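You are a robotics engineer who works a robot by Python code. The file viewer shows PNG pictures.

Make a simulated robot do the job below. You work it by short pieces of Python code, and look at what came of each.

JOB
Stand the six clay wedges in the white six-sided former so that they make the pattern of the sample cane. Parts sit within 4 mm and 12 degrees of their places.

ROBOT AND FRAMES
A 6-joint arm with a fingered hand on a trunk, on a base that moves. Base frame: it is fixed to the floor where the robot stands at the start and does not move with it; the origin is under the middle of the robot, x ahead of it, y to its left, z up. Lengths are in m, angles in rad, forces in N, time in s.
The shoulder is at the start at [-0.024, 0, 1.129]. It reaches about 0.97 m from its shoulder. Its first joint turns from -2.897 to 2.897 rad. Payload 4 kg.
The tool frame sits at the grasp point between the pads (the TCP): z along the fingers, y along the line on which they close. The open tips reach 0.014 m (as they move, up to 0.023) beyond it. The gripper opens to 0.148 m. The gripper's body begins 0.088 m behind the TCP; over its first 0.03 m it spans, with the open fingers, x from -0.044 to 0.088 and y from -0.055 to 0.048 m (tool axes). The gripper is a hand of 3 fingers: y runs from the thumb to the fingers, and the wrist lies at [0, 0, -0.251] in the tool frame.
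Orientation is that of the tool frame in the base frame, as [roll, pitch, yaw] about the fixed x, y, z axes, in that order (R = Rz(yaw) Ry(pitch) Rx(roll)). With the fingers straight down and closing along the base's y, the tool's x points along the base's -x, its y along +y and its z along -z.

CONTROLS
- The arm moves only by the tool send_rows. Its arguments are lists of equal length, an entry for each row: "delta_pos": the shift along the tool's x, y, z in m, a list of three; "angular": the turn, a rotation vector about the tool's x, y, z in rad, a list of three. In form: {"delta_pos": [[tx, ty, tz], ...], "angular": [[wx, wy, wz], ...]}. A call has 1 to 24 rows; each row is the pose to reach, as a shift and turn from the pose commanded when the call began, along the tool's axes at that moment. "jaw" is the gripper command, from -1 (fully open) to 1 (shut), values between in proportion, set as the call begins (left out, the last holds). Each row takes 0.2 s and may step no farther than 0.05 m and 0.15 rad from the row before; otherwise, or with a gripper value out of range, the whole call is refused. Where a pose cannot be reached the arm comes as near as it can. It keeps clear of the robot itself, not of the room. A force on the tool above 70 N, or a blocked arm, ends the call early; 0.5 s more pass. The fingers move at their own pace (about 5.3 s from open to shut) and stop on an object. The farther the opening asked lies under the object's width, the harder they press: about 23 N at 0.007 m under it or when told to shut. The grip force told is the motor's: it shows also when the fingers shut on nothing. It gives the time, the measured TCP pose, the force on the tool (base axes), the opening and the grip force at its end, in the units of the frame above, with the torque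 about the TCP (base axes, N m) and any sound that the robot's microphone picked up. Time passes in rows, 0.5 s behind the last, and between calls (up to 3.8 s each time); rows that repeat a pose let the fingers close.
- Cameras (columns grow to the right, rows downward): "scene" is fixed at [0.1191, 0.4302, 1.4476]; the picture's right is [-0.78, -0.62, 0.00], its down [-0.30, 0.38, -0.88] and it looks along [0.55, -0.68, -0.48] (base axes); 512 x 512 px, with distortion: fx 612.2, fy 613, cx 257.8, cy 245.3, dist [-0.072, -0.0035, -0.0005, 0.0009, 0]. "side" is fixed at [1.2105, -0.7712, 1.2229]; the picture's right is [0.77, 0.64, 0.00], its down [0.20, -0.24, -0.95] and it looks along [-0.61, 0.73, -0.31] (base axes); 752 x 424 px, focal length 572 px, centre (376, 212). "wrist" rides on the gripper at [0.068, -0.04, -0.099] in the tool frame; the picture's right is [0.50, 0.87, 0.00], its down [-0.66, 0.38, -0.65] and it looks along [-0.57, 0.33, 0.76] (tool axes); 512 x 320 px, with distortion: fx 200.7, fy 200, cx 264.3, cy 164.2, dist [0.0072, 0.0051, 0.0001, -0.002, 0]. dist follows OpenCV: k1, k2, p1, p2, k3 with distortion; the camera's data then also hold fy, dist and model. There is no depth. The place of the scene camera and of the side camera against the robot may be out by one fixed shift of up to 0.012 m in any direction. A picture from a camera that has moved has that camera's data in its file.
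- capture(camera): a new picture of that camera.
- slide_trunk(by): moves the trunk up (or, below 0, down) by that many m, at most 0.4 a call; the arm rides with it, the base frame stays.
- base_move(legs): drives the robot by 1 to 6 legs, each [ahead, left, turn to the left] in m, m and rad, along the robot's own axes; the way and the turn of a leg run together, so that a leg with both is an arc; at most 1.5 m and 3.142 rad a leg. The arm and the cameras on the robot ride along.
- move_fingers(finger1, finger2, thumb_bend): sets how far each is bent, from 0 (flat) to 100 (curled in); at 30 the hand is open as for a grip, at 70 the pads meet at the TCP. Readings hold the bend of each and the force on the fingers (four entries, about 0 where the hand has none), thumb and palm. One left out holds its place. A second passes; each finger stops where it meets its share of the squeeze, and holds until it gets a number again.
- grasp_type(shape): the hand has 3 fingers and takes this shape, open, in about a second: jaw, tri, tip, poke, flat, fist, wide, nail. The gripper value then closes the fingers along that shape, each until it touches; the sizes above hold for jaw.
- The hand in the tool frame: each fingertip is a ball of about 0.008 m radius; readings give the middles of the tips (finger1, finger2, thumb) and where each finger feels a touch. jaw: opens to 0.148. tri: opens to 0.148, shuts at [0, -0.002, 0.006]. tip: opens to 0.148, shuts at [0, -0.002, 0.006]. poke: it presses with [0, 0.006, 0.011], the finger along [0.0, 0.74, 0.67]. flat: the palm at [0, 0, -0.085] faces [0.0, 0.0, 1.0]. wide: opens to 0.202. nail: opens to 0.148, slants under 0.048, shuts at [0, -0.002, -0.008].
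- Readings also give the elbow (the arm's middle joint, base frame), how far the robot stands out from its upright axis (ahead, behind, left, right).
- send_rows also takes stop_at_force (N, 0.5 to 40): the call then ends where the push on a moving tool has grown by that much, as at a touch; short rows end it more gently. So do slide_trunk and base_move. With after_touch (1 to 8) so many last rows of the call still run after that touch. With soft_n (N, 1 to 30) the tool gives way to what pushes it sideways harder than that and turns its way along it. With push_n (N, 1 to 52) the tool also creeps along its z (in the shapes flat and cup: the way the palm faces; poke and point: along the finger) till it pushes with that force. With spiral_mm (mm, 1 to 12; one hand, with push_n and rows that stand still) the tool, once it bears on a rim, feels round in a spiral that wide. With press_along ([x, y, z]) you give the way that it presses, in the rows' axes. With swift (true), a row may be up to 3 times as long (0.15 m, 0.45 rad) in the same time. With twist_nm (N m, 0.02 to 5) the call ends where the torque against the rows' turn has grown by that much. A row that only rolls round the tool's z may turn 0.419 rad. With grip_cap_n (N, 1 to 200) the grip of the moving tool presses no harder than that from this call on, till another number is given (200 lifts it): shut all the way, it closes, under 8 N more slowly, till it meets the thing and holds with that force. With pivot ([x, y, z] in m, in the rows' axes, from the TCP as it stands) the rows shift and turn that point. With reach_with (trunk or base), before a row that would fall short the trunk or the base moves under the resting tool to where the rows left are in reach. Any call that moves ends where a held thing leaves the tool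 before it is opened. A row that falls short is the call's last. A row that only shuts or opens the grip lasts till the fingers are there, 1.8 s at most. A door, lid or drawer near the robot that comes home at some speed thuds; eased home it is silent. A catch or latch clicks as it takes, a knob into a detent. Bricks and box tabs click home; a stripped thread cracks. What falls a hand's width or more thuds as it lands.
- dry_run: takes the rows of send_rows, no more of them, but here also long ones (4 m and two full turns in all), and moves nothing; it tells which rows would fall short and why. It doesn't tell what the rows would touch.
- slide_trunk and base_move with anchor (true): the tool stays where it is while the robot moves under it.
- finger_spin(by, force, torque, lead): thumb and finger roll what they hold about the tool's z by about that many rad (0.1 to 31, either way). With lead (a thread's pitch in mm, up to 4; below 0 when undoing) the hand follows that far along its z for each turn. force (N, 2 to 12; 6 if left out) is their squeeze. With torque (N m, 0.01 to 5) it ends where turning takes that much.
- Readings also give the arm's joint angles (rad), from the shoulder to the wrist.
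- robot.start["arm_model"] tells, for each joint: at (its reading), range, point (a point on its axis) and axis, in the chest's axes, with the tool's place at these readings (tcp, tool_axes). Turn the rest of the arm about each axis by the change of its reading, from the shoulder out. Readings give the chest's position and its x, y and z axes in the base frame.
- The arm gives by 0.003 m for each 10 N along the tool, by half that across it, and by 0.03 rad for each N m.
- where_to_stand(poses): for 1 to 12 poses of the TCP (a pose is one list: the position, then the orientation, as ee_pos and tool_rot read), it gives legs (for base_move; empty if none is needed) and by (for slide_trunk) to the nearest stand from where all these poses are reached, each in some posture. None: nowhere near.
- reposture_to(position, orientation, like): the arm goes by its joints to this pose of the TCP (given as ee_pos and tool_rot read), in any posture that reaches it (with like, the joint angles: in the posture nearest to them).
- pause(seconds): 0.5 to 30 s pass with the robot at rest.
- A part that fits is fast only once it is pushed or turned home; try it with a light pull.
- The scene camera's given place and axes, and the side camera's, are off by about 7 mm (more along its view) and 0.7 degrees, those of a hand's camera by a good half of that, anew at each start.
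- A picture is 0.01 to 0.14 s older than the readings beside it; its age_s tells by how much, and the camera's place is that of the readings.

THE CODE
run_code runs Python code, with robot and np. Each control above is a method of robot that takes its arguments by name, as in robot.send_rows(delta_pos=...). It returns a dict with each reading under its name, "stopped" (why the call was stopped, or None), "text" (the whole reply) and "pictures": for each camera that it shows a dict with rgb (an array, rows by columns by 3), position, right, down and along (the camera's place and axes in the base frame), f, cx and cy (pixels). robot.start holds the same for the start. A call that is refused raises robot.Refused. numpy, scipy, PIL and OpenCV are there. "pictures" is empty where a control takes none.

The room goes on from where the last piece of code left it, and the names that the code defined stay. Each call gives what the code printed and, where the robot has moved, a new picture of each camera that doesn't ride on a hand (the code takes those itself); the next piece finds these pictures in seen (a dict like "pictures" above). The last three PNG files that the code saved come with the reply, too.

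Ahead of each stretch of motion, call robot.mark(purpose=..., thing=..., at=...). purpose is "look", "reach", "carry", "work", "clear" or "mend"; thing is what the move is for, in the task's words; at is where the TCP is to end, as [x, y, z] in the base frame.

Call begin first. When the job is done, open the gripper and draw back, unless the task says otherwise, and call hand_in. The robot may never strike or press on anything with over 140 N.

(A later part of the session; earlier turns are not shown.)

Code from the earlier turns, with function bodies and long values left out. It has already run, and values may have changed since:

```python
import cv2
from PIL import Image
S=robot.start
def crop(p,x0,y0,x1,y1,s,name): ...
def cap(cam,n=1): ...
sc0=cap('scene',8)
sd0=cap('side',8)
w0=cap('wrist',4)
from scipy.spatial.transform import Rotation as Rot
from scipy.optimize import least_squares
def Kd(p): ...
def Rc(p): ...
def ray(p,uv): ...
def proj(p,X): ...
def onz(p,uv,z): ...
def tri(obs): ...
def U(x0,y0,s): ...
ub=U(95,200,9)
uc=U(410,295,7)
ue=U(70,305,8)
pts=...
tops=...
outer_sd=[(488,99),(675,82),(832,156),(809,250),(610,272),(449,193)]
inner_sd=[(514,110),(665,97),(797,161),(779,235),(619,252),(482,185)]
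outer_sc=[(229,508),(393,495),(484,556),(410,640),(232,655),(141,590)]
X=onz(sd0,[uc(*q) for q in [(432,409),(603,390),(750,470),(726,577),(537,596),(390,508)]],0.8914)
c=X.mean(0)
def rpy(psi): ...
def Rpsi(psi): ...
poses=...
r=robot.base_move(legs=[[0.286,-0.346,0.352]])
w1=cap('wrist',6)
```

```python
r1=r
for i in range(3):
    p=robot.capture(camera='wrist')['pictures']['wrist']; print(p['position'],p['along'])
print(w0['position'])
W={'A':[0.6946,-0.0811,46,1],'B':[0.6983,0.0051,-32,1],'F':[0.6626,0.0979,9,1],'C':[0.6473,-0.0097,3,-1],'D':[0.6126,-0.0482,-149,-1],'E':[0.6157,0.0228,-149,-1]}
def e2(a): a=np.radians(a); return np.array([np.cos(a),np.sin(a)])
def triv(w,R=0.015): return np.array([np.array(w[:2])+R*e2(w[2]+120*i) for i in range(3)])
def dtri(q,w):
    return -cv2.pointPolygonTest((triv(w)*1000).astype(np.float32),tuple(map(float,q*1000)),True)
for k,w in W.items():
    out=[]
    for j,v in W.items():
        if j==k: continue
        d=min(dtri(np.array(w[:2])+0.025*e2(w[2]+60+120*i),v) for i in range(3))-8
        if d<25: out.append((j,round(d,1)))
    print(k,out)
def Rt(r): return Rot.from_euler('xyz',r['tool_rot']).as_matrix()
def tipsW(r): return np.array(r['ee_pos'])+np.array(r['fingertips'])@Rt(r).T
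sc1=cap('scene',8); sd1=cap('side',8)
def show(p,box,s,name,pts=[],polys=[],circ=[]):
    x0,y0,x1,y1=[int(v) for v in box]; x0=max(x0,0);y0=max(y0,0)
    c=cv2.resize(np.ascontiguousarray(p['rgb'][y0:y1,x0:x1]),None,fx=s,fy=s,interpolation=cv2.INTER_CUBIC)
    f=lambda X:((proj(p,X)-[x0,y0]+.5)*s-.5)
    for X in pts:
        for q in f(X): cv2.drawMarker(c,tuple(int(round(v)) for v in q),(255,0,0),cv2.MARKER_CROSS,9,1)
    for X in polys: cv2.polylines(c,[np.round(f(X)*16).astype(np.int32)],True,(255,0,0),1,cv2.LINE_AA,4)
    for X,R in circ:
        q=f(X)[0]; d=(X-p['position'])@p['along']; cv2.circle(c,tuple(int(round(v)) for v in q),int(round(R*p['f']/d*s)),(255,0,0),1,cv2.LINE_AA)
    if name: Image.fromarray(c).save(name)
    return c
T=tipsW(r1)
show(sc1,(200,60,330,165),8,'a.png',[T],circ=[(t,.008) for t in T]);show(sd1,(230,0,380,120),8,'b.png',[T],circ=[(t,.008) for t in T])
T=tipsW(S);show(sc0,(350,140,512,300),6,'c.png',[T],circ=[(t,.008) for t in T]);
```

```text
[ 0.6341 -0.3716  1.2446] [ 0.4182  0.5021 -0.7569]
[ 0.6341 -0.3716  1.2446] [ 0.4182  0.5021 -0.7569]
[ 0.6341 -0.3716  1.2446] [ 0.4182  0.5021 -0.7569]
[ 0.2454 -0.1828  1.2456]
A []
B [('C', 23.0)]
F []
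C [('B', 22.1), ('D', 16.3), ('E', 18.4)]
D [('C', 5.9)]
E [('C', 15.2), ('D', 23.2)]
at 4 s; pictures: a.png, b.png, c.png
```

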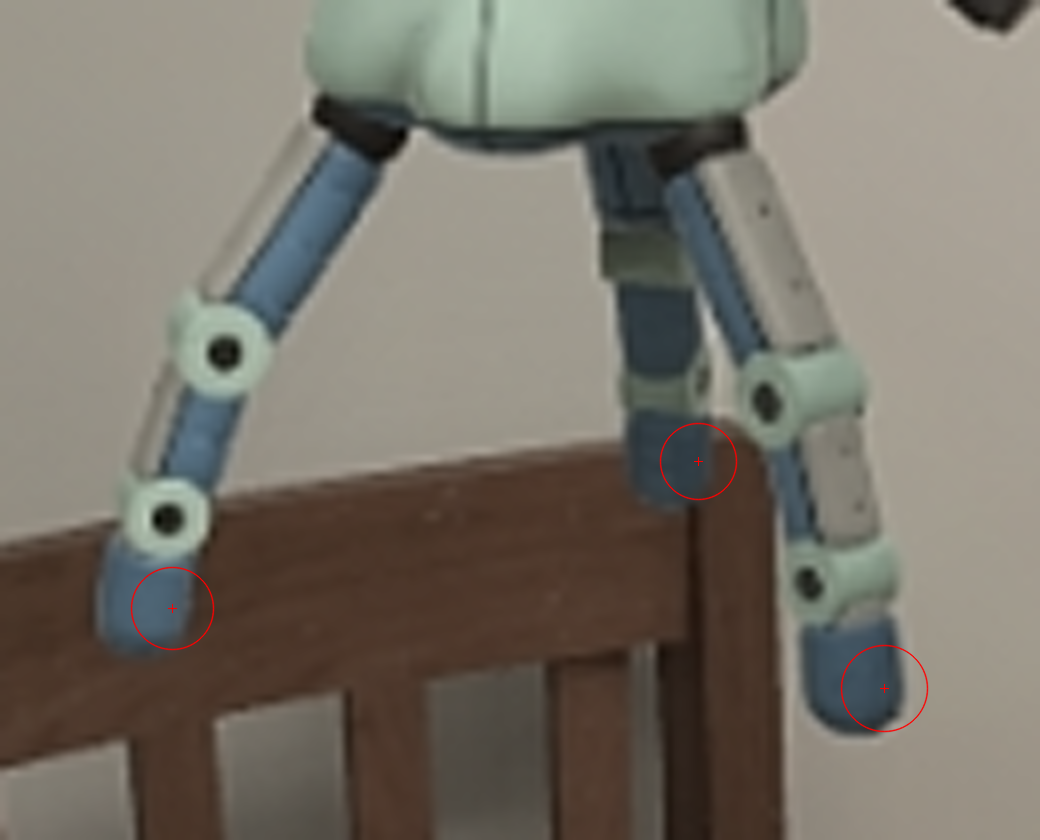

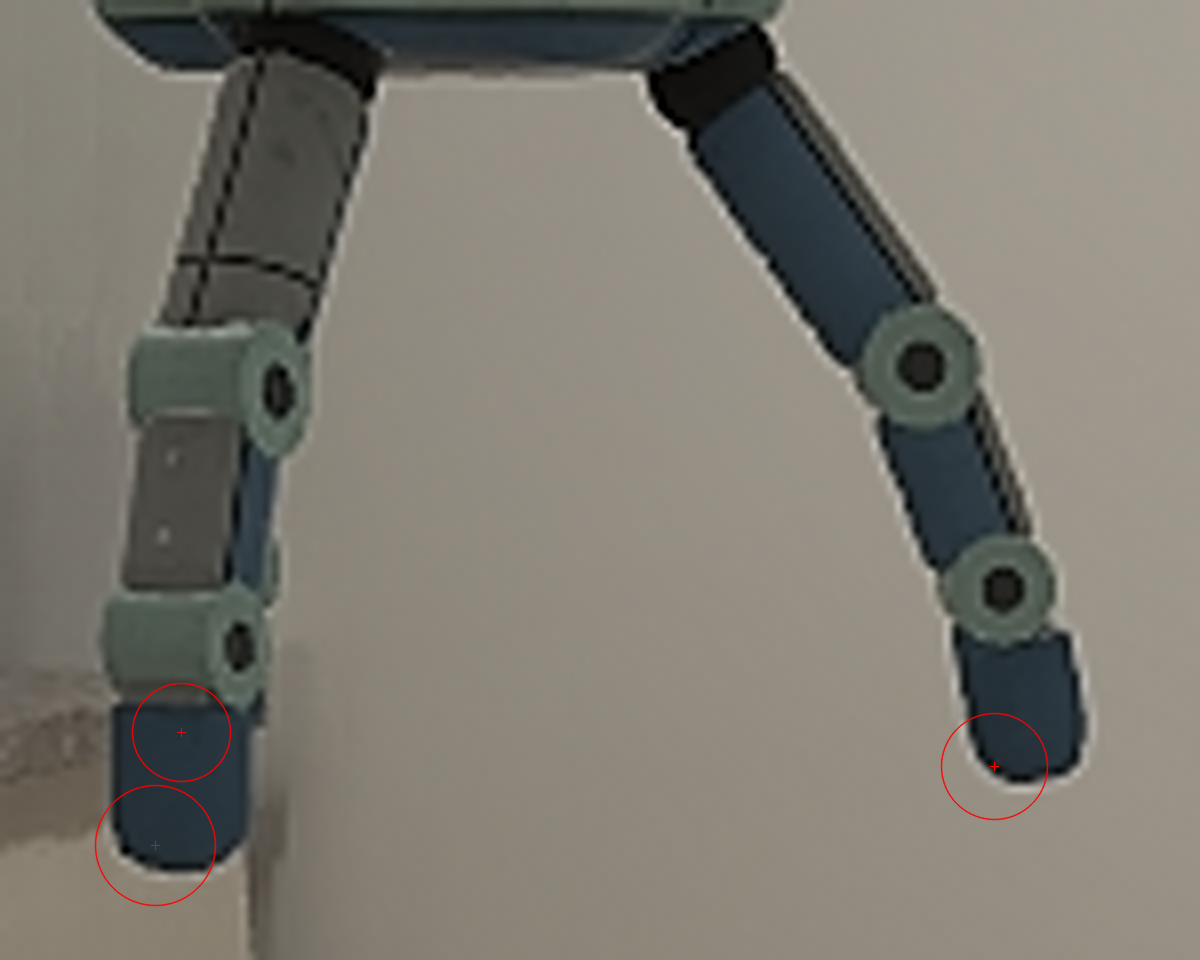

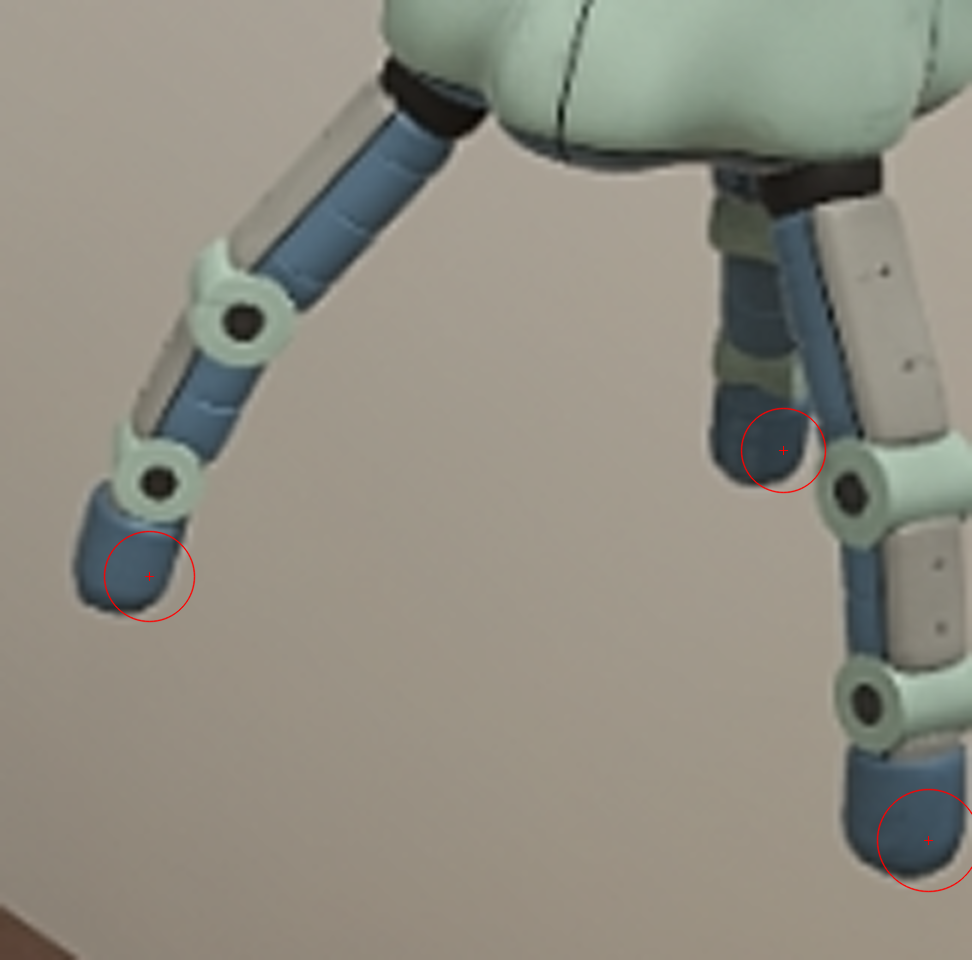

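```python
cmd={'p':np.array(r1['ee_pos'],float),'psi':np.degrees(r1['tool_rot'][2])%360+30}
LOG=[]
def rows_for(path):
    R0=Rpsi(cmd['psi']); dp=[];an=[]
    for p,psi in path:
        dp.append((R0.T@(np.array(p)-cmd['p'])).tolist()); an.append([0.,0.,float(-np.radians(psi-cmd['psi']))])
    return dp,an
def ease(n): 
    t=np.arange(1,n+1)/n; return t*t*(3-2*t)
def line(p,psi=None,n=None,hold=0):
    p=np.array(p,float); psi=cmd['psi'] if psi is None else psi
    if n is None: n=int(max(2,np.ceil(np.linalg.norm(p-cmd['p'])/0.02),np.ceil(abs(np.radians(psi-cmd['psi']))/0.09)))
    return [(cmd['p']+(p-cmd['p'])*s,cmd['psi']+(psi-cmd['psi'])*s) for s in ease(n)]+[(p,psi)]*hold
def brief(r):
    print('t',r['time'],'stop',r['stopped'],'ee',r['ee_pos'],'ee-cmd',((np.array(r['ee_pos'])-cmd['p'])*1000).round(1),'rot',r['tool_rot'],'psi',round(np.degrees(r['tool_rot'][2])%360+30,1),'F',r['contact_force'],'open',r['opening'],'grip',r['gripper_force'])
    print('  tips',r['fingertips'],'ff',r['finger forces'],'bend',r['bend'])
    for l in r['text'].split('\n'):
        if l.split(':')[0] not in S: print('  ',l)
def go(path,**kw):
    dp,an=rows_for(path)
    r=robot.send_rows(delta_pos=dp,angular=an,**kw)
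    if r['stopped'] is None: cmd['p']=np.array(path[-1][0],float); cmd['psi']=path[-1][1]
    else: cmd['p']=np.array(r['ee_pos'],float); print('STOPPED',r['text'])
    LOG.append((dict(cmd),r)); brief(r); return r
def jawv(o): return float(1-2*o/0.148)
tgt=[0.692,-0.083,0.945]
path=line(tgt,166,n=17)
dp,an=rows_for(path+[([0.692,-0.083,0.89],166),([0.915,-0.2,0.94],200),([0.94,-0.18,0.885],80),([0.94,-0.18,0.95],80),([0.66,0.1,0.89],129),([0.61,-0.05,0.89],91)])
print(robot.dry_run(delta_pos=dp,angular=an)['text'])
robot.mark(purpose='reach',thing='first clay wedge',at=tgt)
r=robot.grasp_type(shape='tri'); brief(r)
r=go(path,jaw=jawv(0.036)); print(r['text'])
r2=r; w2=cap('wrist',6); sc2=cap('scene',6); sd2=cap('side',6)
crop(w2,0,0,512,320,2,'a.png');print(w2['position'], r['pictures'].keys())
```

```text
every row is in reach
fingertips at the last pose, as now bent (base frame): [[0.681, -0.008, 0.883], [0.613, -0.132, 0.883], [0.539, -0.01, 0.883]]
t 4.8 stop None ee [0.6827, -0.3109, 1.1457] ee-cmd [-0.1  0.1  0. ] rot [-3.14, -0.001, -2.788] psi 230.3 F [0.1, 0.2, -0.2] open 0.1482 grip 0.1
  tips [[0.0714, 0.0409, 0.0064], [-0.0711, 0.0405, 0.006], [-0.0003, -0.0828, 0.0057]] ff [0.0, 0.1, 0.0, 0.0, 0.0, 0.1] bend [30.0, 30.0, 30.0]
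t 8.6 stop None ee [0.693, -0.0837, 0.9437] ee-cmd [ 1.  -0.7 -1.3] rot [3.139, -0.004, 2.375] psi 166.1 F [0.6, -0.9, 0.3] open 0.0352 grip 0.0
  tips [[0.0219, 0.0134, 0.0069], [-0.0224, 0.0128, 0.0065], [-0.0002, -0.0261, 0.0061]] ff [0.0, 0.0, 0.1, 0.0, 0.1, 0.0] bend [61.0, 61.0, 60.0]
   joints allow a turn about the tool's z of: [3.142, -2.618]
time: 8.6
ee_pos: [0.693, -0.0837, 0.9437]
tool_rot: [3.139, -0.004, 2.375]
contact_force: [0.6, -0.9, 0.3]
moment: [-0.01, 0.03, 0.05]
opening: 0.0352
gripper_force: 0.0
shape: tri
bend: [61.0, 61.0, 60.0]
finger forces: [0.0, 0.0, 0.1, 0.0, 0.1, 0.0]
fingertips: [[0.0219, 0.0134, 0.0069], [-0.0224, 0.0128, 0.0065], [-0.0002, -0.0261, 0.0061]]
joint angles: [-0.157, 0.316, 0.0, 2.065, -0.03, 0.632, -0.271]
elbow: [0.4903, -0.2064, 1.4511]
joints allow a turn about the tool's z of: [3.142, -2.618]
trunk travel left (down, up): [-0.278, 0.039]
robot x, y, heading: [0.3404, -0.2836, 0.356]
stands out: [0.461, 0.276, 0.352, 0.26]
chest position: [0.2896, -0.3042, 1.1335]
chest axes: [[0.93, 0.3443, -0.1291], [-0.3472, 0.9378, 0.0], [0.121, 0.0448, 0.9916]]
[ 0.6164 -0.0648  1.0433] dict_keys([])
at 9 s; pictures: scene, side, a.png
```

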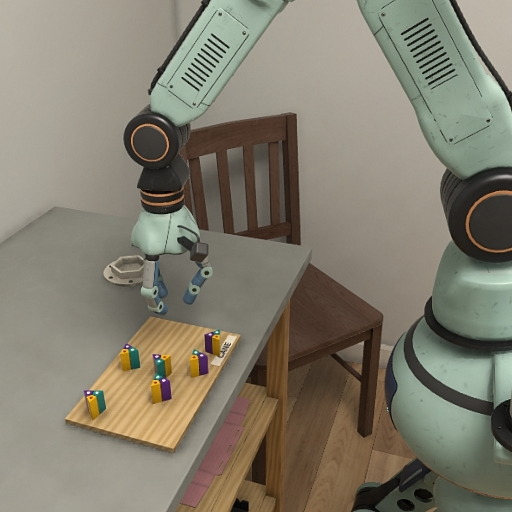

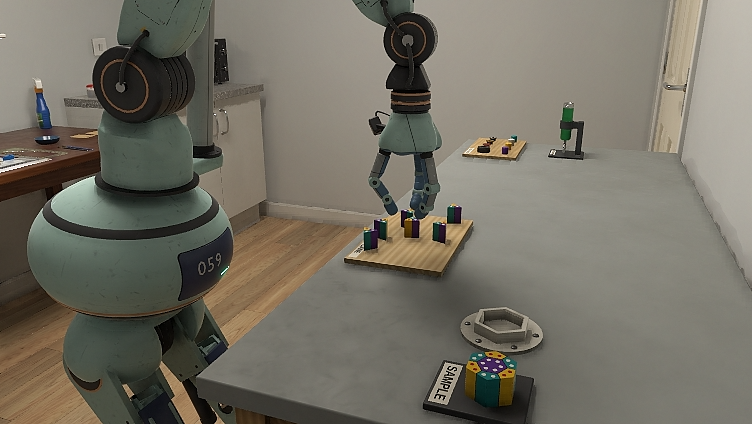

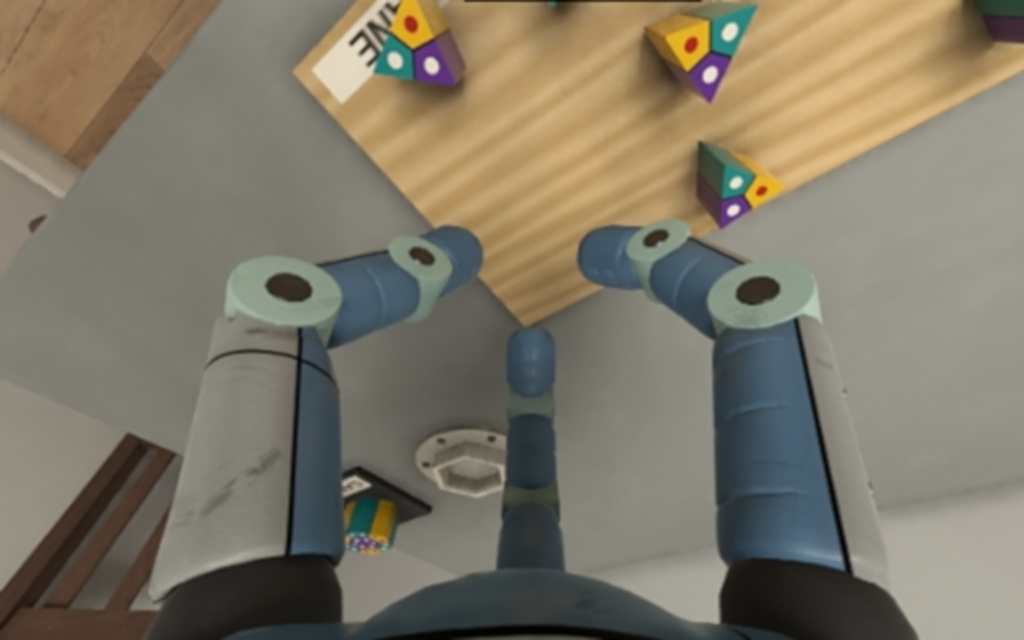

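```python
w2b=cap('wrist',6); print(np.abs(w2b['rgb'].astype(int)-w2['rgb']).max())
T=tipsW(r2)
show(w2,(140,0,420,210),4,'a.png',[T],circ=[(t,.008) for t in T])
show(sc2,(70,245,250,425),6,'b.png',[T],circ=[(t,.008) for t in T]);show(sd2,(340,150,480,285),8,'c.png',[T],circ=[(t,.008) for t in T]);
```

```text
12
at 9 s; pictures: a.png, b.png, c.png
```

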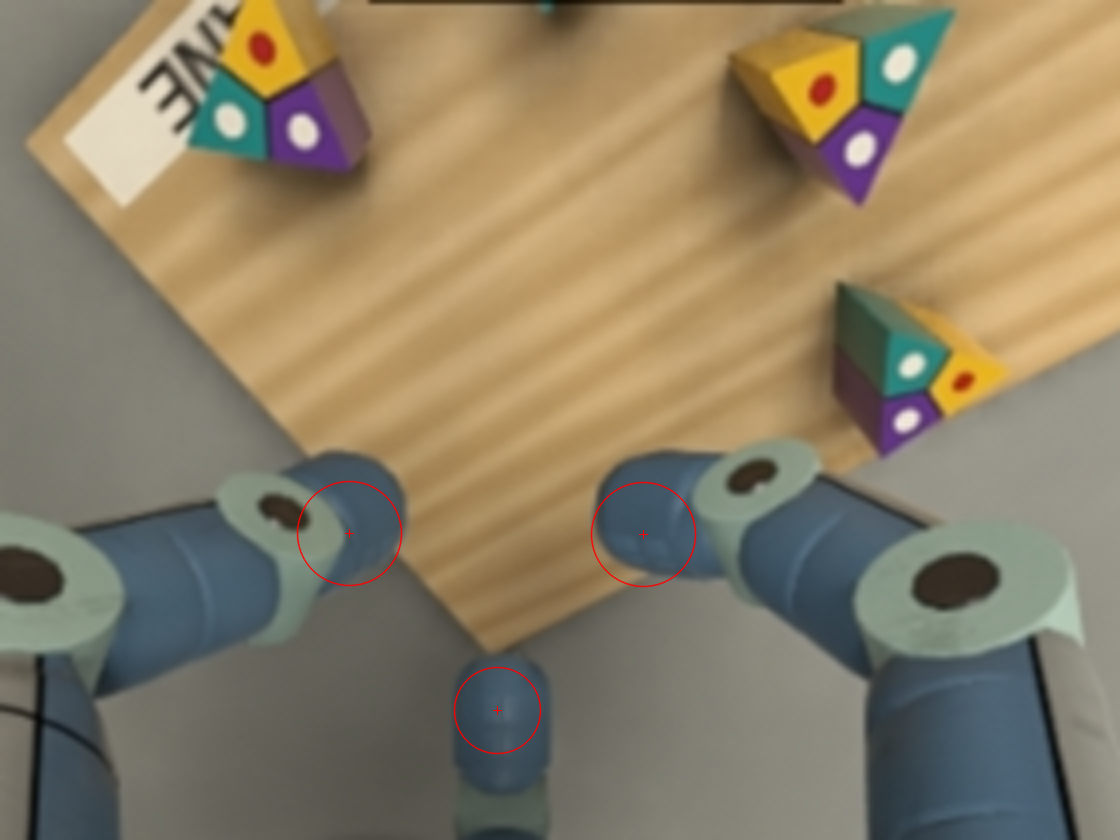

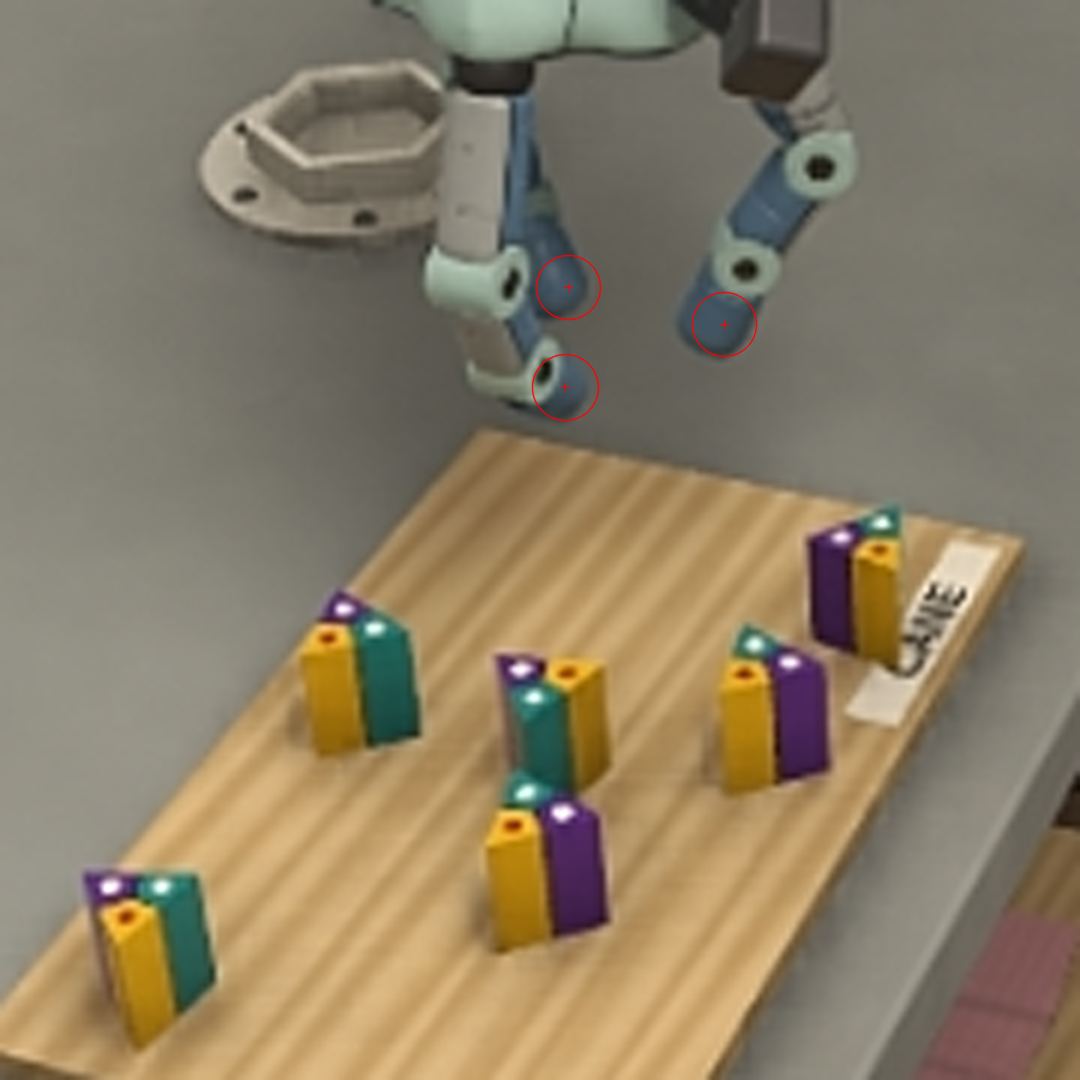

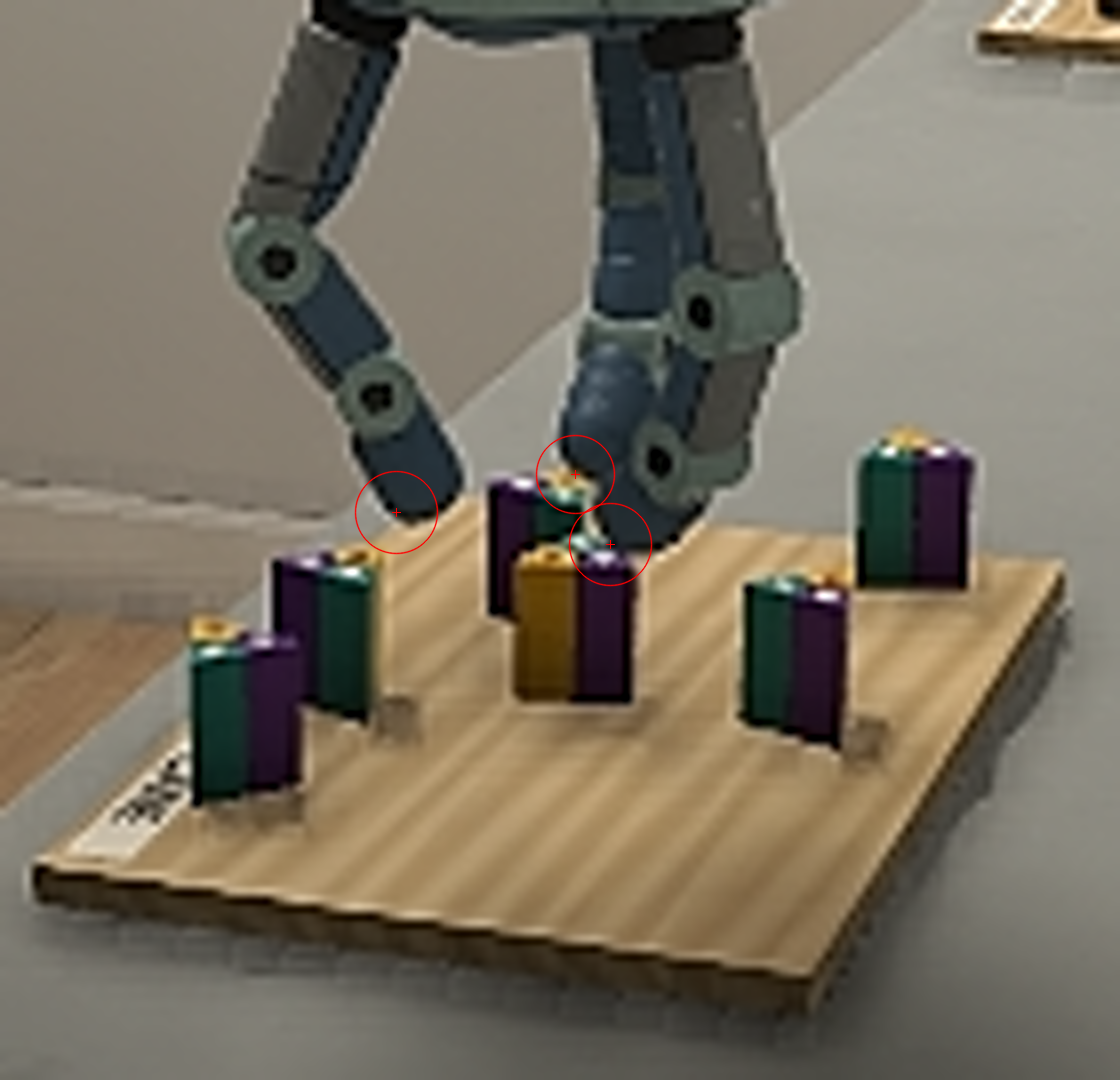

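```python
for rr,ww in [(S,w0),(r1,w1),(r2,w2)]:
    print(Rt(rr).T@(ww['position']-np.array(rr['ee_pos'])), Rot.from_matrix(Rt(rr).T@Rc(ww)).as_rotvec())
def blob(p,uv,kind,rad):
    im=p['rgb'].astype(float); s=8; uv=np.array(uv,float)
    for it in range(3):
        n=int(np.ceil(rad*s)); g=np.arange(-n,n+1)/s
        mx,my=np.meshgrid((uv[0]+g).astype(np.float32),(uv[1]+g).astype(np.float32))
        c=cv2.remap(im.astype(np.float32),mx,my,cv2.INTER_CUBIC,borderMode=cv2.BORDER_REPLICATE)
        L=c@np.array([.299,.587,.114]); v=L if kind=='w' else -L
        rr=np.hypot(mx-uv[0],my-uv[1]); m=rr<=rad
        inner=np.where(rr<=rad*.6,v,-1e9); pk=inner.max(); bg=np.median(v[m&(rr>rad*.8)])
        th=(pk+bg)/2; nl,lab=cv2.connectedComponents(((v>th)&m).astype(np.uint8))
        k=lab.flat[inner.argmax()]; wt=(lab==k)*np.minimum(v-th,(pk-th)*.5)
        uv=np.array([(wt*mx).sum(),(wt*my).sum()])/wt.sum()
    return uv
crop(w1,285,85,405,195,9,'a.png');crop(w1,140,100,255,180,10,'b.png');crop(w2,165,200,265,285,11,'c.png');
```

```text
[ 0.0686 -0.0388 -0.1003] [-0.6456 -0.3734  1.    ]
[ 0.0668 -0.0401 -0.0988] [-0.6466 -0.3729  1.0015]
[ 0.0687 -0.0393 -0.0994] [-0.6476 -0.3749  0.9993]
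at 9 s; pictures: a.png, b.png, c.png
```

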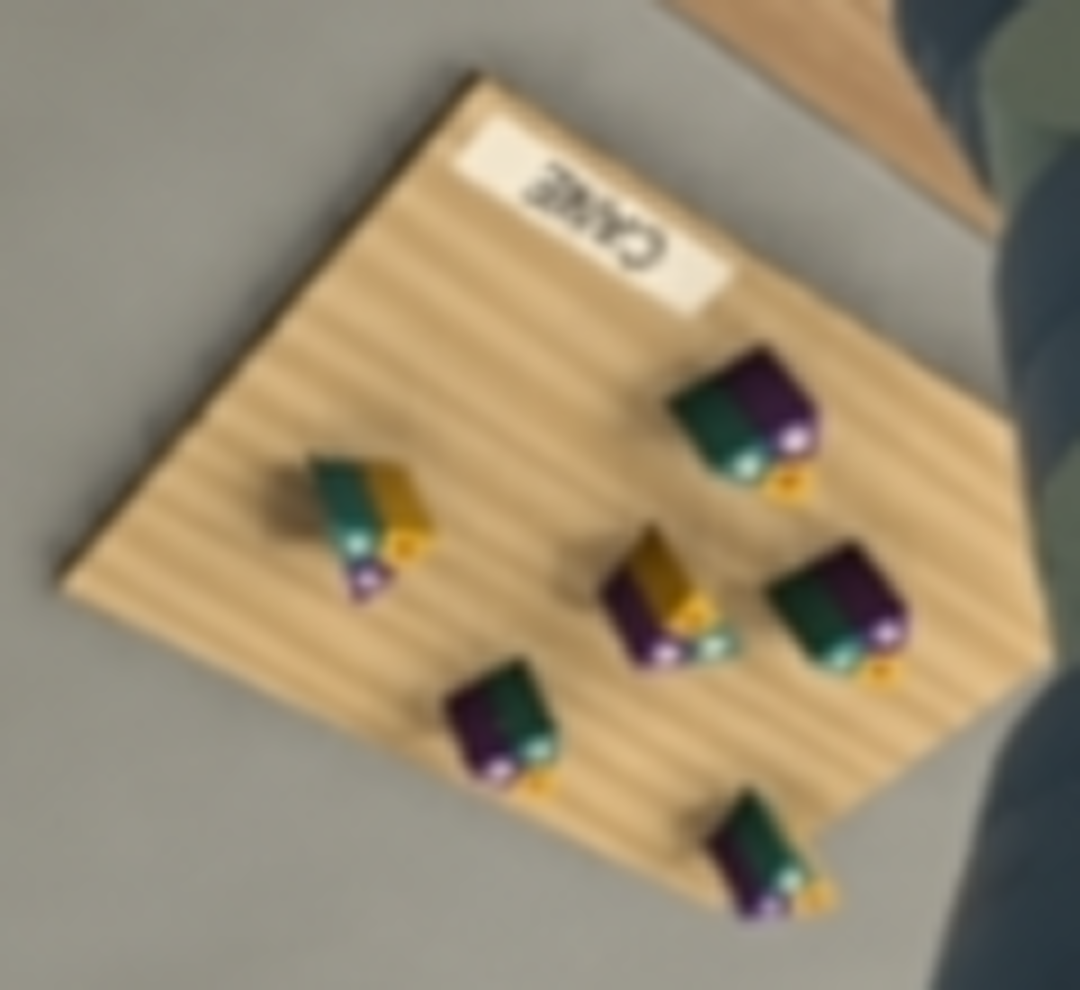

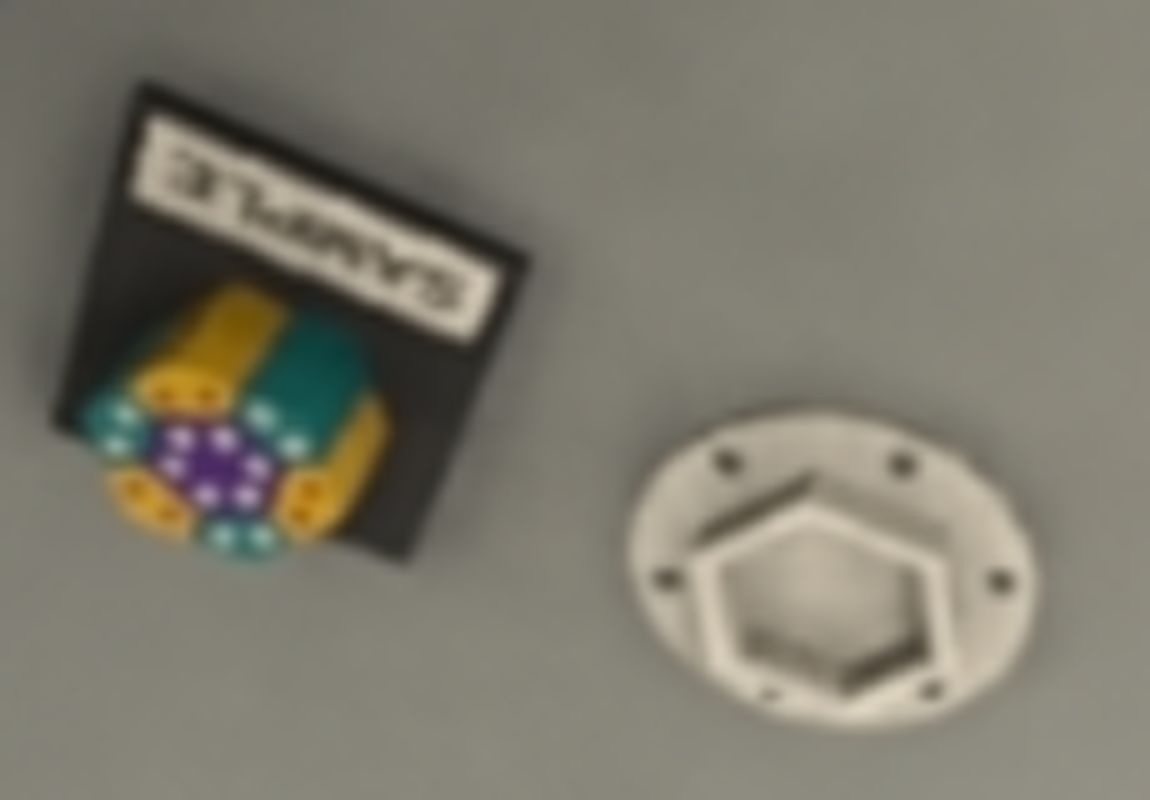

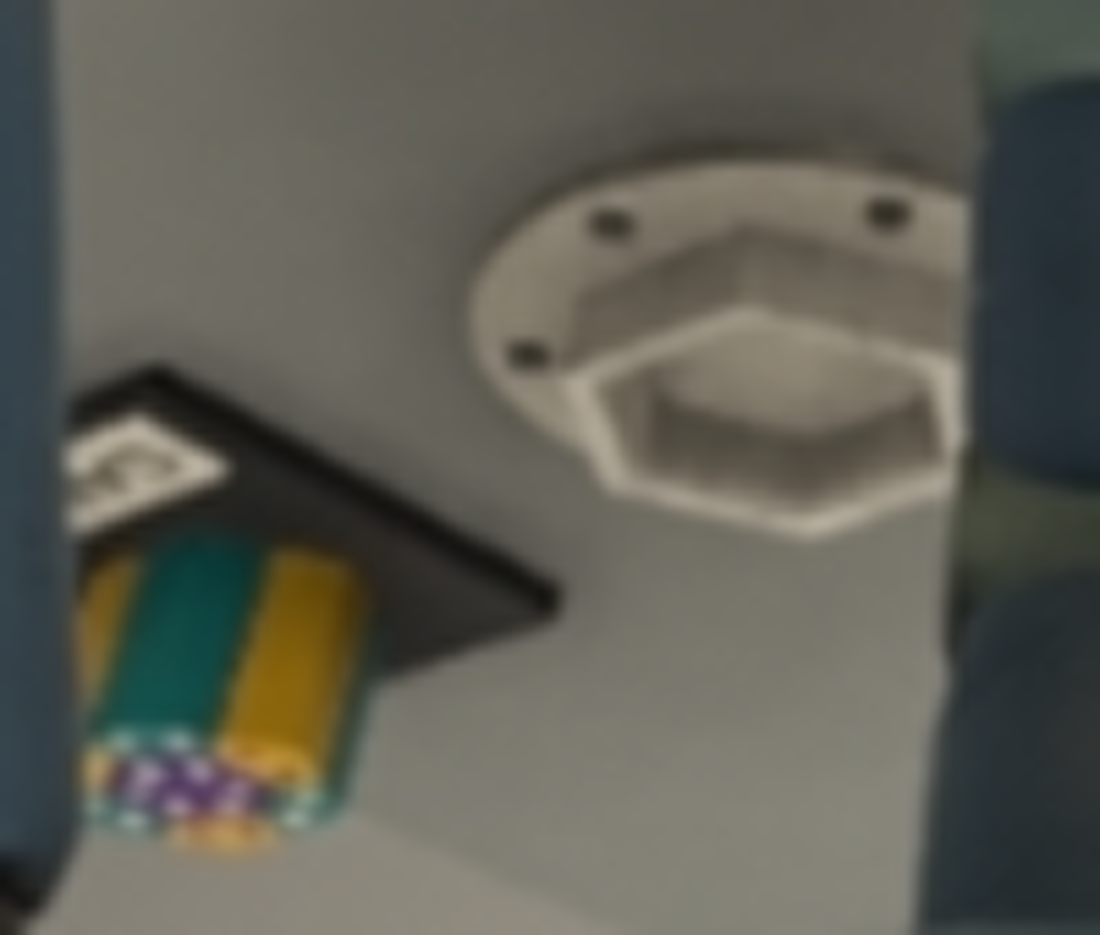

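```python
HE_p=np.array([0.068,-0.0395,-0.0993]); HE_R=Rot.from_rotvec([-0.6466,-0.3737,1.0003]).as_matrix()
PAR={}; PRI={}; OBS=[]; VIEWS={}
def par(n,v,sig=None):
    PAR[n]=np.array(v,float)
    if sig is not None: PRI[n]=(np.array(v,float),np.ones(len(v))*np.array(sig))
par('he',[0]*6,[.003]*3+[.006]*3); par('sc',[0]*6,[.008]*3+[.01]*3); par('sd',[0]*6,[.008]*3+[.01]*3)
par('wg',[0.895,0.0068,0.015,0.032]) # top z, dot radius, corner radius, height
par('fm',[0.918,-0.185,-10,0.856,0.044,0.868,0.0358,0.030]) # x,y,ang,screw z,screw r,rim z,outer R,inner R
par('bd',[0.655,-0.013,20,0.08,0.124])
par('samp',[0.974,-0.308,0.888])
CH={}
def addw(n,x,y,a,ch): par('w'+n,[x,y,a]); CH[n]=ch
for k,w in W.items(): addw(k if k!='A' else 'A0',*w)
addw('A',0.625,-0.11,46,1)
def addview(n,p,r,sp=.0005,sr=.002):
    Rc_=Rc(p)@HE_R.T; pc=p['position']-Rc_@HE_p
    R=Rot.from_matrix([Rc_,Rt(r)]).mean().as_matrix()
    VIEWS[n]=dict(p=p,r=r,pos=(pc+np.array(r['ee_pos']))/2,R=R,pc=pc); par('v'+n,[0]*6,[sp]*3+[sr]*3)
def tool(P,n):
    v=VIEWS[n]; d=P['v'+n]; return v['pos']+d[:3],Rot.from_rotvec(d[3:]).as_matrix()@v['R']
def mk(p,pos,R):
    q=dict(p); q['position']=pos; q['right'],q['down'],q['along']=R.T; return q
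def camof(P,n,pic=None):
    if n in('sc','sd'):
        p={'sc':sc0,'sd':sd0}[n]; d=P[n]; return mk(pic or p,p['position']+d[:3],Rot.from_rotvec(d[3:]).as_matrix()@Rc(p))
    t,R=tool(P,n); d=P['he']; return mk(VIEWS[n]['p'],t+R@(HE_p+d[:3]),R@Rot.from_rotvec(d[3:]).as_matrix()@HE_R)
def cang(n,c): return {'P':0,'Y':120,'T':240}[c]*CH[n]
def point(P,k):
    t=k[0]; g=P['wg']; f=P['fm']
    if t in('dot','top','bot'):
        w=P['w'+k[1]]; z=w[3] if len(w)>3 else g[0]
        return np.r_[w[:2]+(g[1] if t=='dot' else g[2])*e2(w[2]+cang(k[1],k[2])),z-(g[3] if t=='bot' else 0)]
    if t=='screw': return np.r_[f[:2]+f[4]*e2(f[2]+10+k[1]),f[3]]
    if t=='out': return np.r_[f[:2]+f[6]*e2(f[2]+10+k[1]),f[5]]
    if t=='in': return np.r_[f[:2]+f[7]*e2(f[2]+10+k[1]),f[5]]
    if t=='mid': return np.r_[f[:2]+(f[6]+f[7])/2*e2(f[2]+10+k[1]),f[5]]
    if t=='bd':
        b=P['bd']; s={1:(1,-1),2:(-1,-1),3:(-1,1),4:(1,1)}[k[1]]; return np.r_[b[:2]+s[0]*b[3]*e2(b[2])+s[1]*b[4]*e2(b[2]+90),g[0]-g[3]]
    if t=='pt': return P[k[1]]
    if t=='tip':
        p,R=tool(P,k[1]); return p+R@np.array(VIEWS[k[1]]['r']['fingertips'][k[2]])
    if t=='held':
        p,R=tool(P,k[3]); h=P['h'+k[1]]; a=-30-cang(k[1],k[2])+HOFF[k[1]]
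        return p+R@(h[:3]+Rot.from_rotvec(h[3:]).apply(np.r_[g[1]*e2(a),0]))
HOFF={}
def ob(v,k,uv,s): OBS.append((v,k,np.array(uv,float),s))
addview('0',w0,S,.003,.004); addview('1',w1,r1); addview('2',w2,r2)
u=U(70,245,6)
for n,L in dict(A=[(841,537),(879,550),(881,522)],B=[(343,608),(327,638),(374,628)],C=[(520,669),(567,672),(534,697)],D=[(789,662),(744,674),(754,644)],E=[(562,812),(513,826),(526,792)],F=[(110,886),(126,916),(161,886)]).items():
    for c,q in zip('PYT',L): ob('sc',('dot',n,c),blob(sc2,u(*q),'r' if c=='Y' else 'w',2.4),.25)
for c,q in zip('PYT',[(789,139),(840,155),(841,119)]): ob('sc',('dot','A0',c),blob(sc0,ue(*q),'r' if c=='Y' else 'w',2.4),.25)
u=U(285,85,9)
for n,L in dict(A0=[(367,578),(405,547),(357,543)],B=[(498,768),(535,783),(537,749)],C=[(665,653),(693,612),(713,645)],D=[(794,438),(790,482),(747,466)],E=[(886,633),(880,670),(843,655)],F=[(769,903),(815,897),(790,878)]).items():
    for c,q in zip('PYT',L): ob('1',('dot',n,c),u(*q),.35)
u=U(140,0,4)
for n,L in dict(A=[(303,131),(261,48),(231,121)],B=[(906,420),(963,381),(912,365)],C=[(860,149),(822,89),(899,63)]).items():
    for c,q in zip('PYT',L): ob('2',('dot',n,c),blob(w2,u(*q),'r' if c=='Y' else 'w',6.5 if n!='B' else 4.5),.2)
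for k,q in {('top','A','P'):(349,174),('top','A','T'):(186,147),('top','C','P'):(861,208),('top','C','T'):(957,9),('top','C','Y'):(770,73),('bot','C','Y'):(727,54),('top','B','P'):(884,459),('top','B','Y'):(1011,371),('bot','B','T'):(837,280),('bot','B','P'):(833,383),('bd',2):(24,145),('bd',1):(492,656)}.items(): ob('2',k,u(*q),.6)
u=U(285,85,9); ob('1',('bd',2),u(486,78),.5); ob('1',('bd',1),u(58,588),.5)
for i,n in enumerate(['b1','b2','b3','b4']):
    for v,(p,uv) in zip(['sc','sd','0'],pts[n]): ob(v,('bd',i+1),uv,.7)
u=U(340,150,8)
for k,q in {('dot','A','P'):(261,641),('dot','A','T'):(216,652),('dot','A','Y'):(213,630),('dot','B','P'):(825,595),('dot','B','T'):(785,582),('dot','F','P'):(937,451),('dot','F','T'):(893,452),('dot','C','P'):(597,560),('dot','D','P'):(309,561),('dot','E','P'):(521,483),('bot','A','T'):(193,806),('bot','B','P'):(841,749),('bot','C','Y'):(516,702),('bot','C','P'):(634,704),('bot','F','T'):(857,589),('bot','F','P'):(968,590)}.items(): ob('sd',k,u(*q),.5)
for a,q in zip([170,110,50,-10,-70,-130],outer_sd): ob('sd',('out',a),uc(*q),.5)
for a,q in zip([170,110,50,-10,-70,-130],inner_sd): ob('sd',('in',a),uc(*q),.5)
u=U(98,248,16)
for a,q in zip([-10,-70,-130,170,110,50],[(370,155),(637,127),(790,228),(672,362),(374,385),(228,280)]): ob('sc',('mid',a),u(*q),.4)
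for a,q in zip([80,140,200,260],[(206,469),(525,534),(833,411),(828,236)]): ob('sc',('screw',a),u(*q),.4)
u=U(455,298,12)
for a,q in zip([200,260,320,20],[(151,302),(281,512),(707,590),(969,450)]): ob('sd',('screw',a),u(*q),.5)
u=U(140,100,10)
for a,q in zip([260,200,140,80,320],[(727,462),(902,464),(1000,582),(932,690),(667,578)]): ob('1',('screw',a),u(*q),.3)
for a,q in zip([230,170,110,50,350,290],[(817,509),(934,556),(943,662),(846,708),(728,668),(704,563)]): ob('1',('mid',a),u(*q),.4)
ob('1',('pt','samp'),u(214,466),.4)
u=U(165,200,11)
for a,q in zip([200,140,260],[(611,223),(888,213),(527,354)]): ob('2',('screw',a),u(*q),.3)
for a,q in zip([170,230,290,350,110],[(749,317),(572,384),(615,484),(812,527),(942,369)]): ob('2',('mid',a),u(*q),.4)
ob('2',('pt','samp'),u(186,783),.6); ob('sc',('pt','samp'),ub(560,203),.4); ob('sd',('pt','samp'),uc(573,488),.4)
for v,vn,u,L in [('sc','1',U(200,60,8),{0:None,1:(141,612),2:None}),]: pass
def obtip(v,vn,uv,s):
    c=camof(PAR,v); d=[np.linalg.norm(proj(c,point(PAR,('tip',vn,i)))[0]-uv) for i in range(3)]; ob(v,('tip',vn,int(np.argmin(d))),uv,s)
for q in [(141,613),(668,468),(854,690)]: obtip('sc','1',U(200,60,8)(*q),.8)
for q in [(180,810),(1028,730)]: obtip('sd','1',U(230,0,8)(*q),.8)
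for q in [(714,322),(556,286)]: obtip('sc','2',U(70,245,6)(*q),.8)
obtip('sd','2',U(340,150,8)(420,482),.8)
for q in [(348,508),(652,510),(502,700)]: obtip('2','2',U(140,0,4)(*q),2.)
def solve(free=None,verbose=True):
    names=list(PAR) if free is None else free; sz=[len(PAR[n]) for n in names]; ix=np.cumsum([0]+sz)
    def unpack(x):
        P=dict(PAR); P.update({n:x[ix[i]:ix[i+1]] for i,n in enumerate(names)}); return P
    vs=sorted(set(o[0] for o in OBS)); grp={v:[o for o in OBS if o[0]==v] for v in vs}
    UV={v:np.array([o[2] for o in grp[v]]) for v in vs}; SG={v:np.array([o[3] for o in grp[v]])[:,None] for v in vs}
    def res(x):
        P=unpack(x); out=[]
        for v in vs: out.append(((proj(camof(P,v),[point(P,o[1]) for o in grp[v]])-UV[v])/SG[v]).ravel())
        for n in names:
            if n in PRI: out.append((P[n]-PRI[n][0])/PRI[n][1])
        return np.concatenate(out)
    s=least_squares(res,np.concatenate([PAR[n] for n in names]),x_scale='jac',loss='soft_l1',f_scale=1.5,max_nfev=25)
    PAR.update(unpack(s.x)); sd=np.sqrt(np.diag(np.linalg.pinv(s.jac.T@s.jac,rcond=1e-18,hermitian=True)))
    global SD; SD={n:sd[ix[i]:ix[i+1]] for i,n in enumerate(names)}
    if verbose:
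        for v in vs:
            e=proj(camof(PAR,v),[point(PAR,o[1]) for o in grp[v]])-UV[v]; print(v,len(e),'rms',np.sqrt((e**2).mean()).round(2),[(o[1],x.round(1)) for o,x in zip(grp[v],e) if np.abs(x).max()>3*o[3]])
solve()
for n in PAR: print(n,PAR[n],'+-',SD[n])
```

```text
0 3 rms 0.25 []
1 32 rms 0.26 []
2 33 rms 0.57 [(('bot', 'B', 'P'), array([-0.1,  2.9]))]
sc 41 rms 0.2 []
sd 40 rms 0.25 []
he [-0.0012  0.0011 -0.0021 -0.0005 -0.0055  0.0025] +- [0.0008 0.0007 0.0007 0.0022 0.0023 0.003 ]
sc [-0.004   0.004  -0.0041 -0.0046 -0.0045 -0.0047] +- [0.0028 0.0029 0.0024 0.0019 0.0021 0.0032]
sd [-0.0032  0.0005 -0.003  -0.0055 -0.0002  0.0024] +- [0.0027 0.0022 0.0017 0.0018 0.0023 0.0032]
wg [0.8933 0.0065 0.0152 0.0322] +- [0.0008 0.     0.0001 0.0004]
fm [  0.9195  -0.1921 -10.3836   0.8559   0.0419   0.8694   0.0355   0.0292] +- [0.0009 0.0008 0.2924 0.001  0.0002 0.001  0.0003 0.0003]
bd [ 0.6546 -0.0167 20.2949  0.0797  0.1247] +- [0.0009 0.0009 0.2182 0.0004 0.0005]
samp [ 0.974  -0.316   0.8906] +- [0.0012 0.001  0.0011]
wA0 [ 0.6967 -0.0874 43.5993] +- [0.0008 0.0007 2.0884]
wB [  0.6998   0.0003 -30.3778] +- [0.0009 0.0008 0.6152]
wF [ 0.6638  0.0943 10.0096] +- [0.0011 0.0011 1.7175]
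wC [ 0.6485 -0.0144  2.3096] +- [0.0008 0.0008 0.452 ]
wD [   0.6126   -0.0525 -148.7367] +- [0.0008 0.0009 1.9464]
wE [   0.616     0.0189 -148.1149] +- [0.001  0.0009 1.8473]
wA [ 0.626  -0.1045 39.0117] +- [0.0007 0.0008 0.5268]
v0 [-0.0002  0.0002 -0.0006  0.0006  0.001  -0.0001] +- [0.0022 0.002  0.0023 0.0037 0.0035 0.0035]
v1 [ 0.0002  0.0001 -0.0001  0.0005 -0.0002  0.    ] +- [0.0005 0.0005 0.0005 0.0017 0.0017 0.0016]
v2 [-0.0002 -0.0001  0.0001 -0.0006  0.0001 -0.0004] +- [0.0005 0.0005 0.0005 0.0019 0.0017 0.0016]
at 9 s; pictures: none, as the robot has not moved
```

```python
cmd['p']=cmd['p']+np.array([0.0006,-0.0009,-0.0012])
def bez(P,psi,n,hold=0):
    P=[cmd['p']]+[np.array(q,float) for q in P]; out=[]
    for s in ease(n):
        Q=P
        while len(Q)>1: Q=[a+(b-a)*s for a,b in zip(Q,Q[1:])]
        out.append((Q[0],cmd['psi']+(psi-cmd['psi'])*s))
    return out+[out[-1]]*hold
def view(r,n=6):
    k=str(len(VIEWS)); addview(k,cap('wrist',n),r); print('view',k,'cam-derived - cmd',((VIEWS[k]['pc']-cmd['p'])*1000).round(1)); return k
def dots(v,n,add=True,key='dot',cols='PYT',s=.2,pic=None):
    c=camof(PAR,v,pic); out=[]
    for col in cols:
        k=(key,n,col) if key=='dot' else (key,n,col,v); X=point(PAR,k); q=proj(c,X)[0]
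        rad=min(np.linalg.norm(proj(c,X+np.r_[0.0039*e2(a),0])[0]-q) for a in range(0,180,20)); rad=max(rad,2.4)
        H,Wd=c['rgb'].shape[:2]
        if not(rad<q[0]<Wd-rad and rad<q[1]<H-rad): continue
        b=blob(c,q,'r' if col=='Y' else 'w',rad); out.append((col,(b-q).round(1)))
        if add: ob(v,k,b,s)
    print(v,n,out)
def wtop(n): return np.array([point(PAR,('top',n,c)) for c in 'PYT'])
def wdots(n): return np.array([point(PAR,('dot',n,c)) for c in 'PYT'])
a=PAR['wA']; tgt=[a[0],a[1],0.917]
robot.mark(purpose='reach',thing='first clay wedge',at=[a[0],a[1],0.895])
r=go(bez([[a[0]+.01,a[1],0.94],tgt],159,7))
v=view(r); c=camof(PAR,v)
show(c,(130,0,410,220),4,'a.png',[wdots(n) for n in 'ABCDE'],[wtop(n) for n in 'ABCDE'],[(point(PAR,('tip',v,i)),.008) for i in range(3)]);
```

```text
t 10.2 stop None ee [0.6252, -0.1031, 0.9165] ee-cmd [-0.8  1.4 -0.5] rot [3.139, 0.002, 2.253] psi 159.1 F [0.4, 0.1, -0.5] open 0.0352 grip 0.1
  tips [[0.0219, 0.0134, 0.0069], [-0.0224, 0.0128, 0.0065], [-0.0002, -0.0261, 0.0061]] ff [0.0, 0.1, 0.0, 0.0, 0.1, 0.1] bend [61.0, 61.0, 60.0]
   joints allow a turn about the tool's z of: [2.967, -2.967]
view 3 cam-derived - cmd [-1.5  1.3  1.4]
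at 10 s; pictures: scene, side, a.png
```

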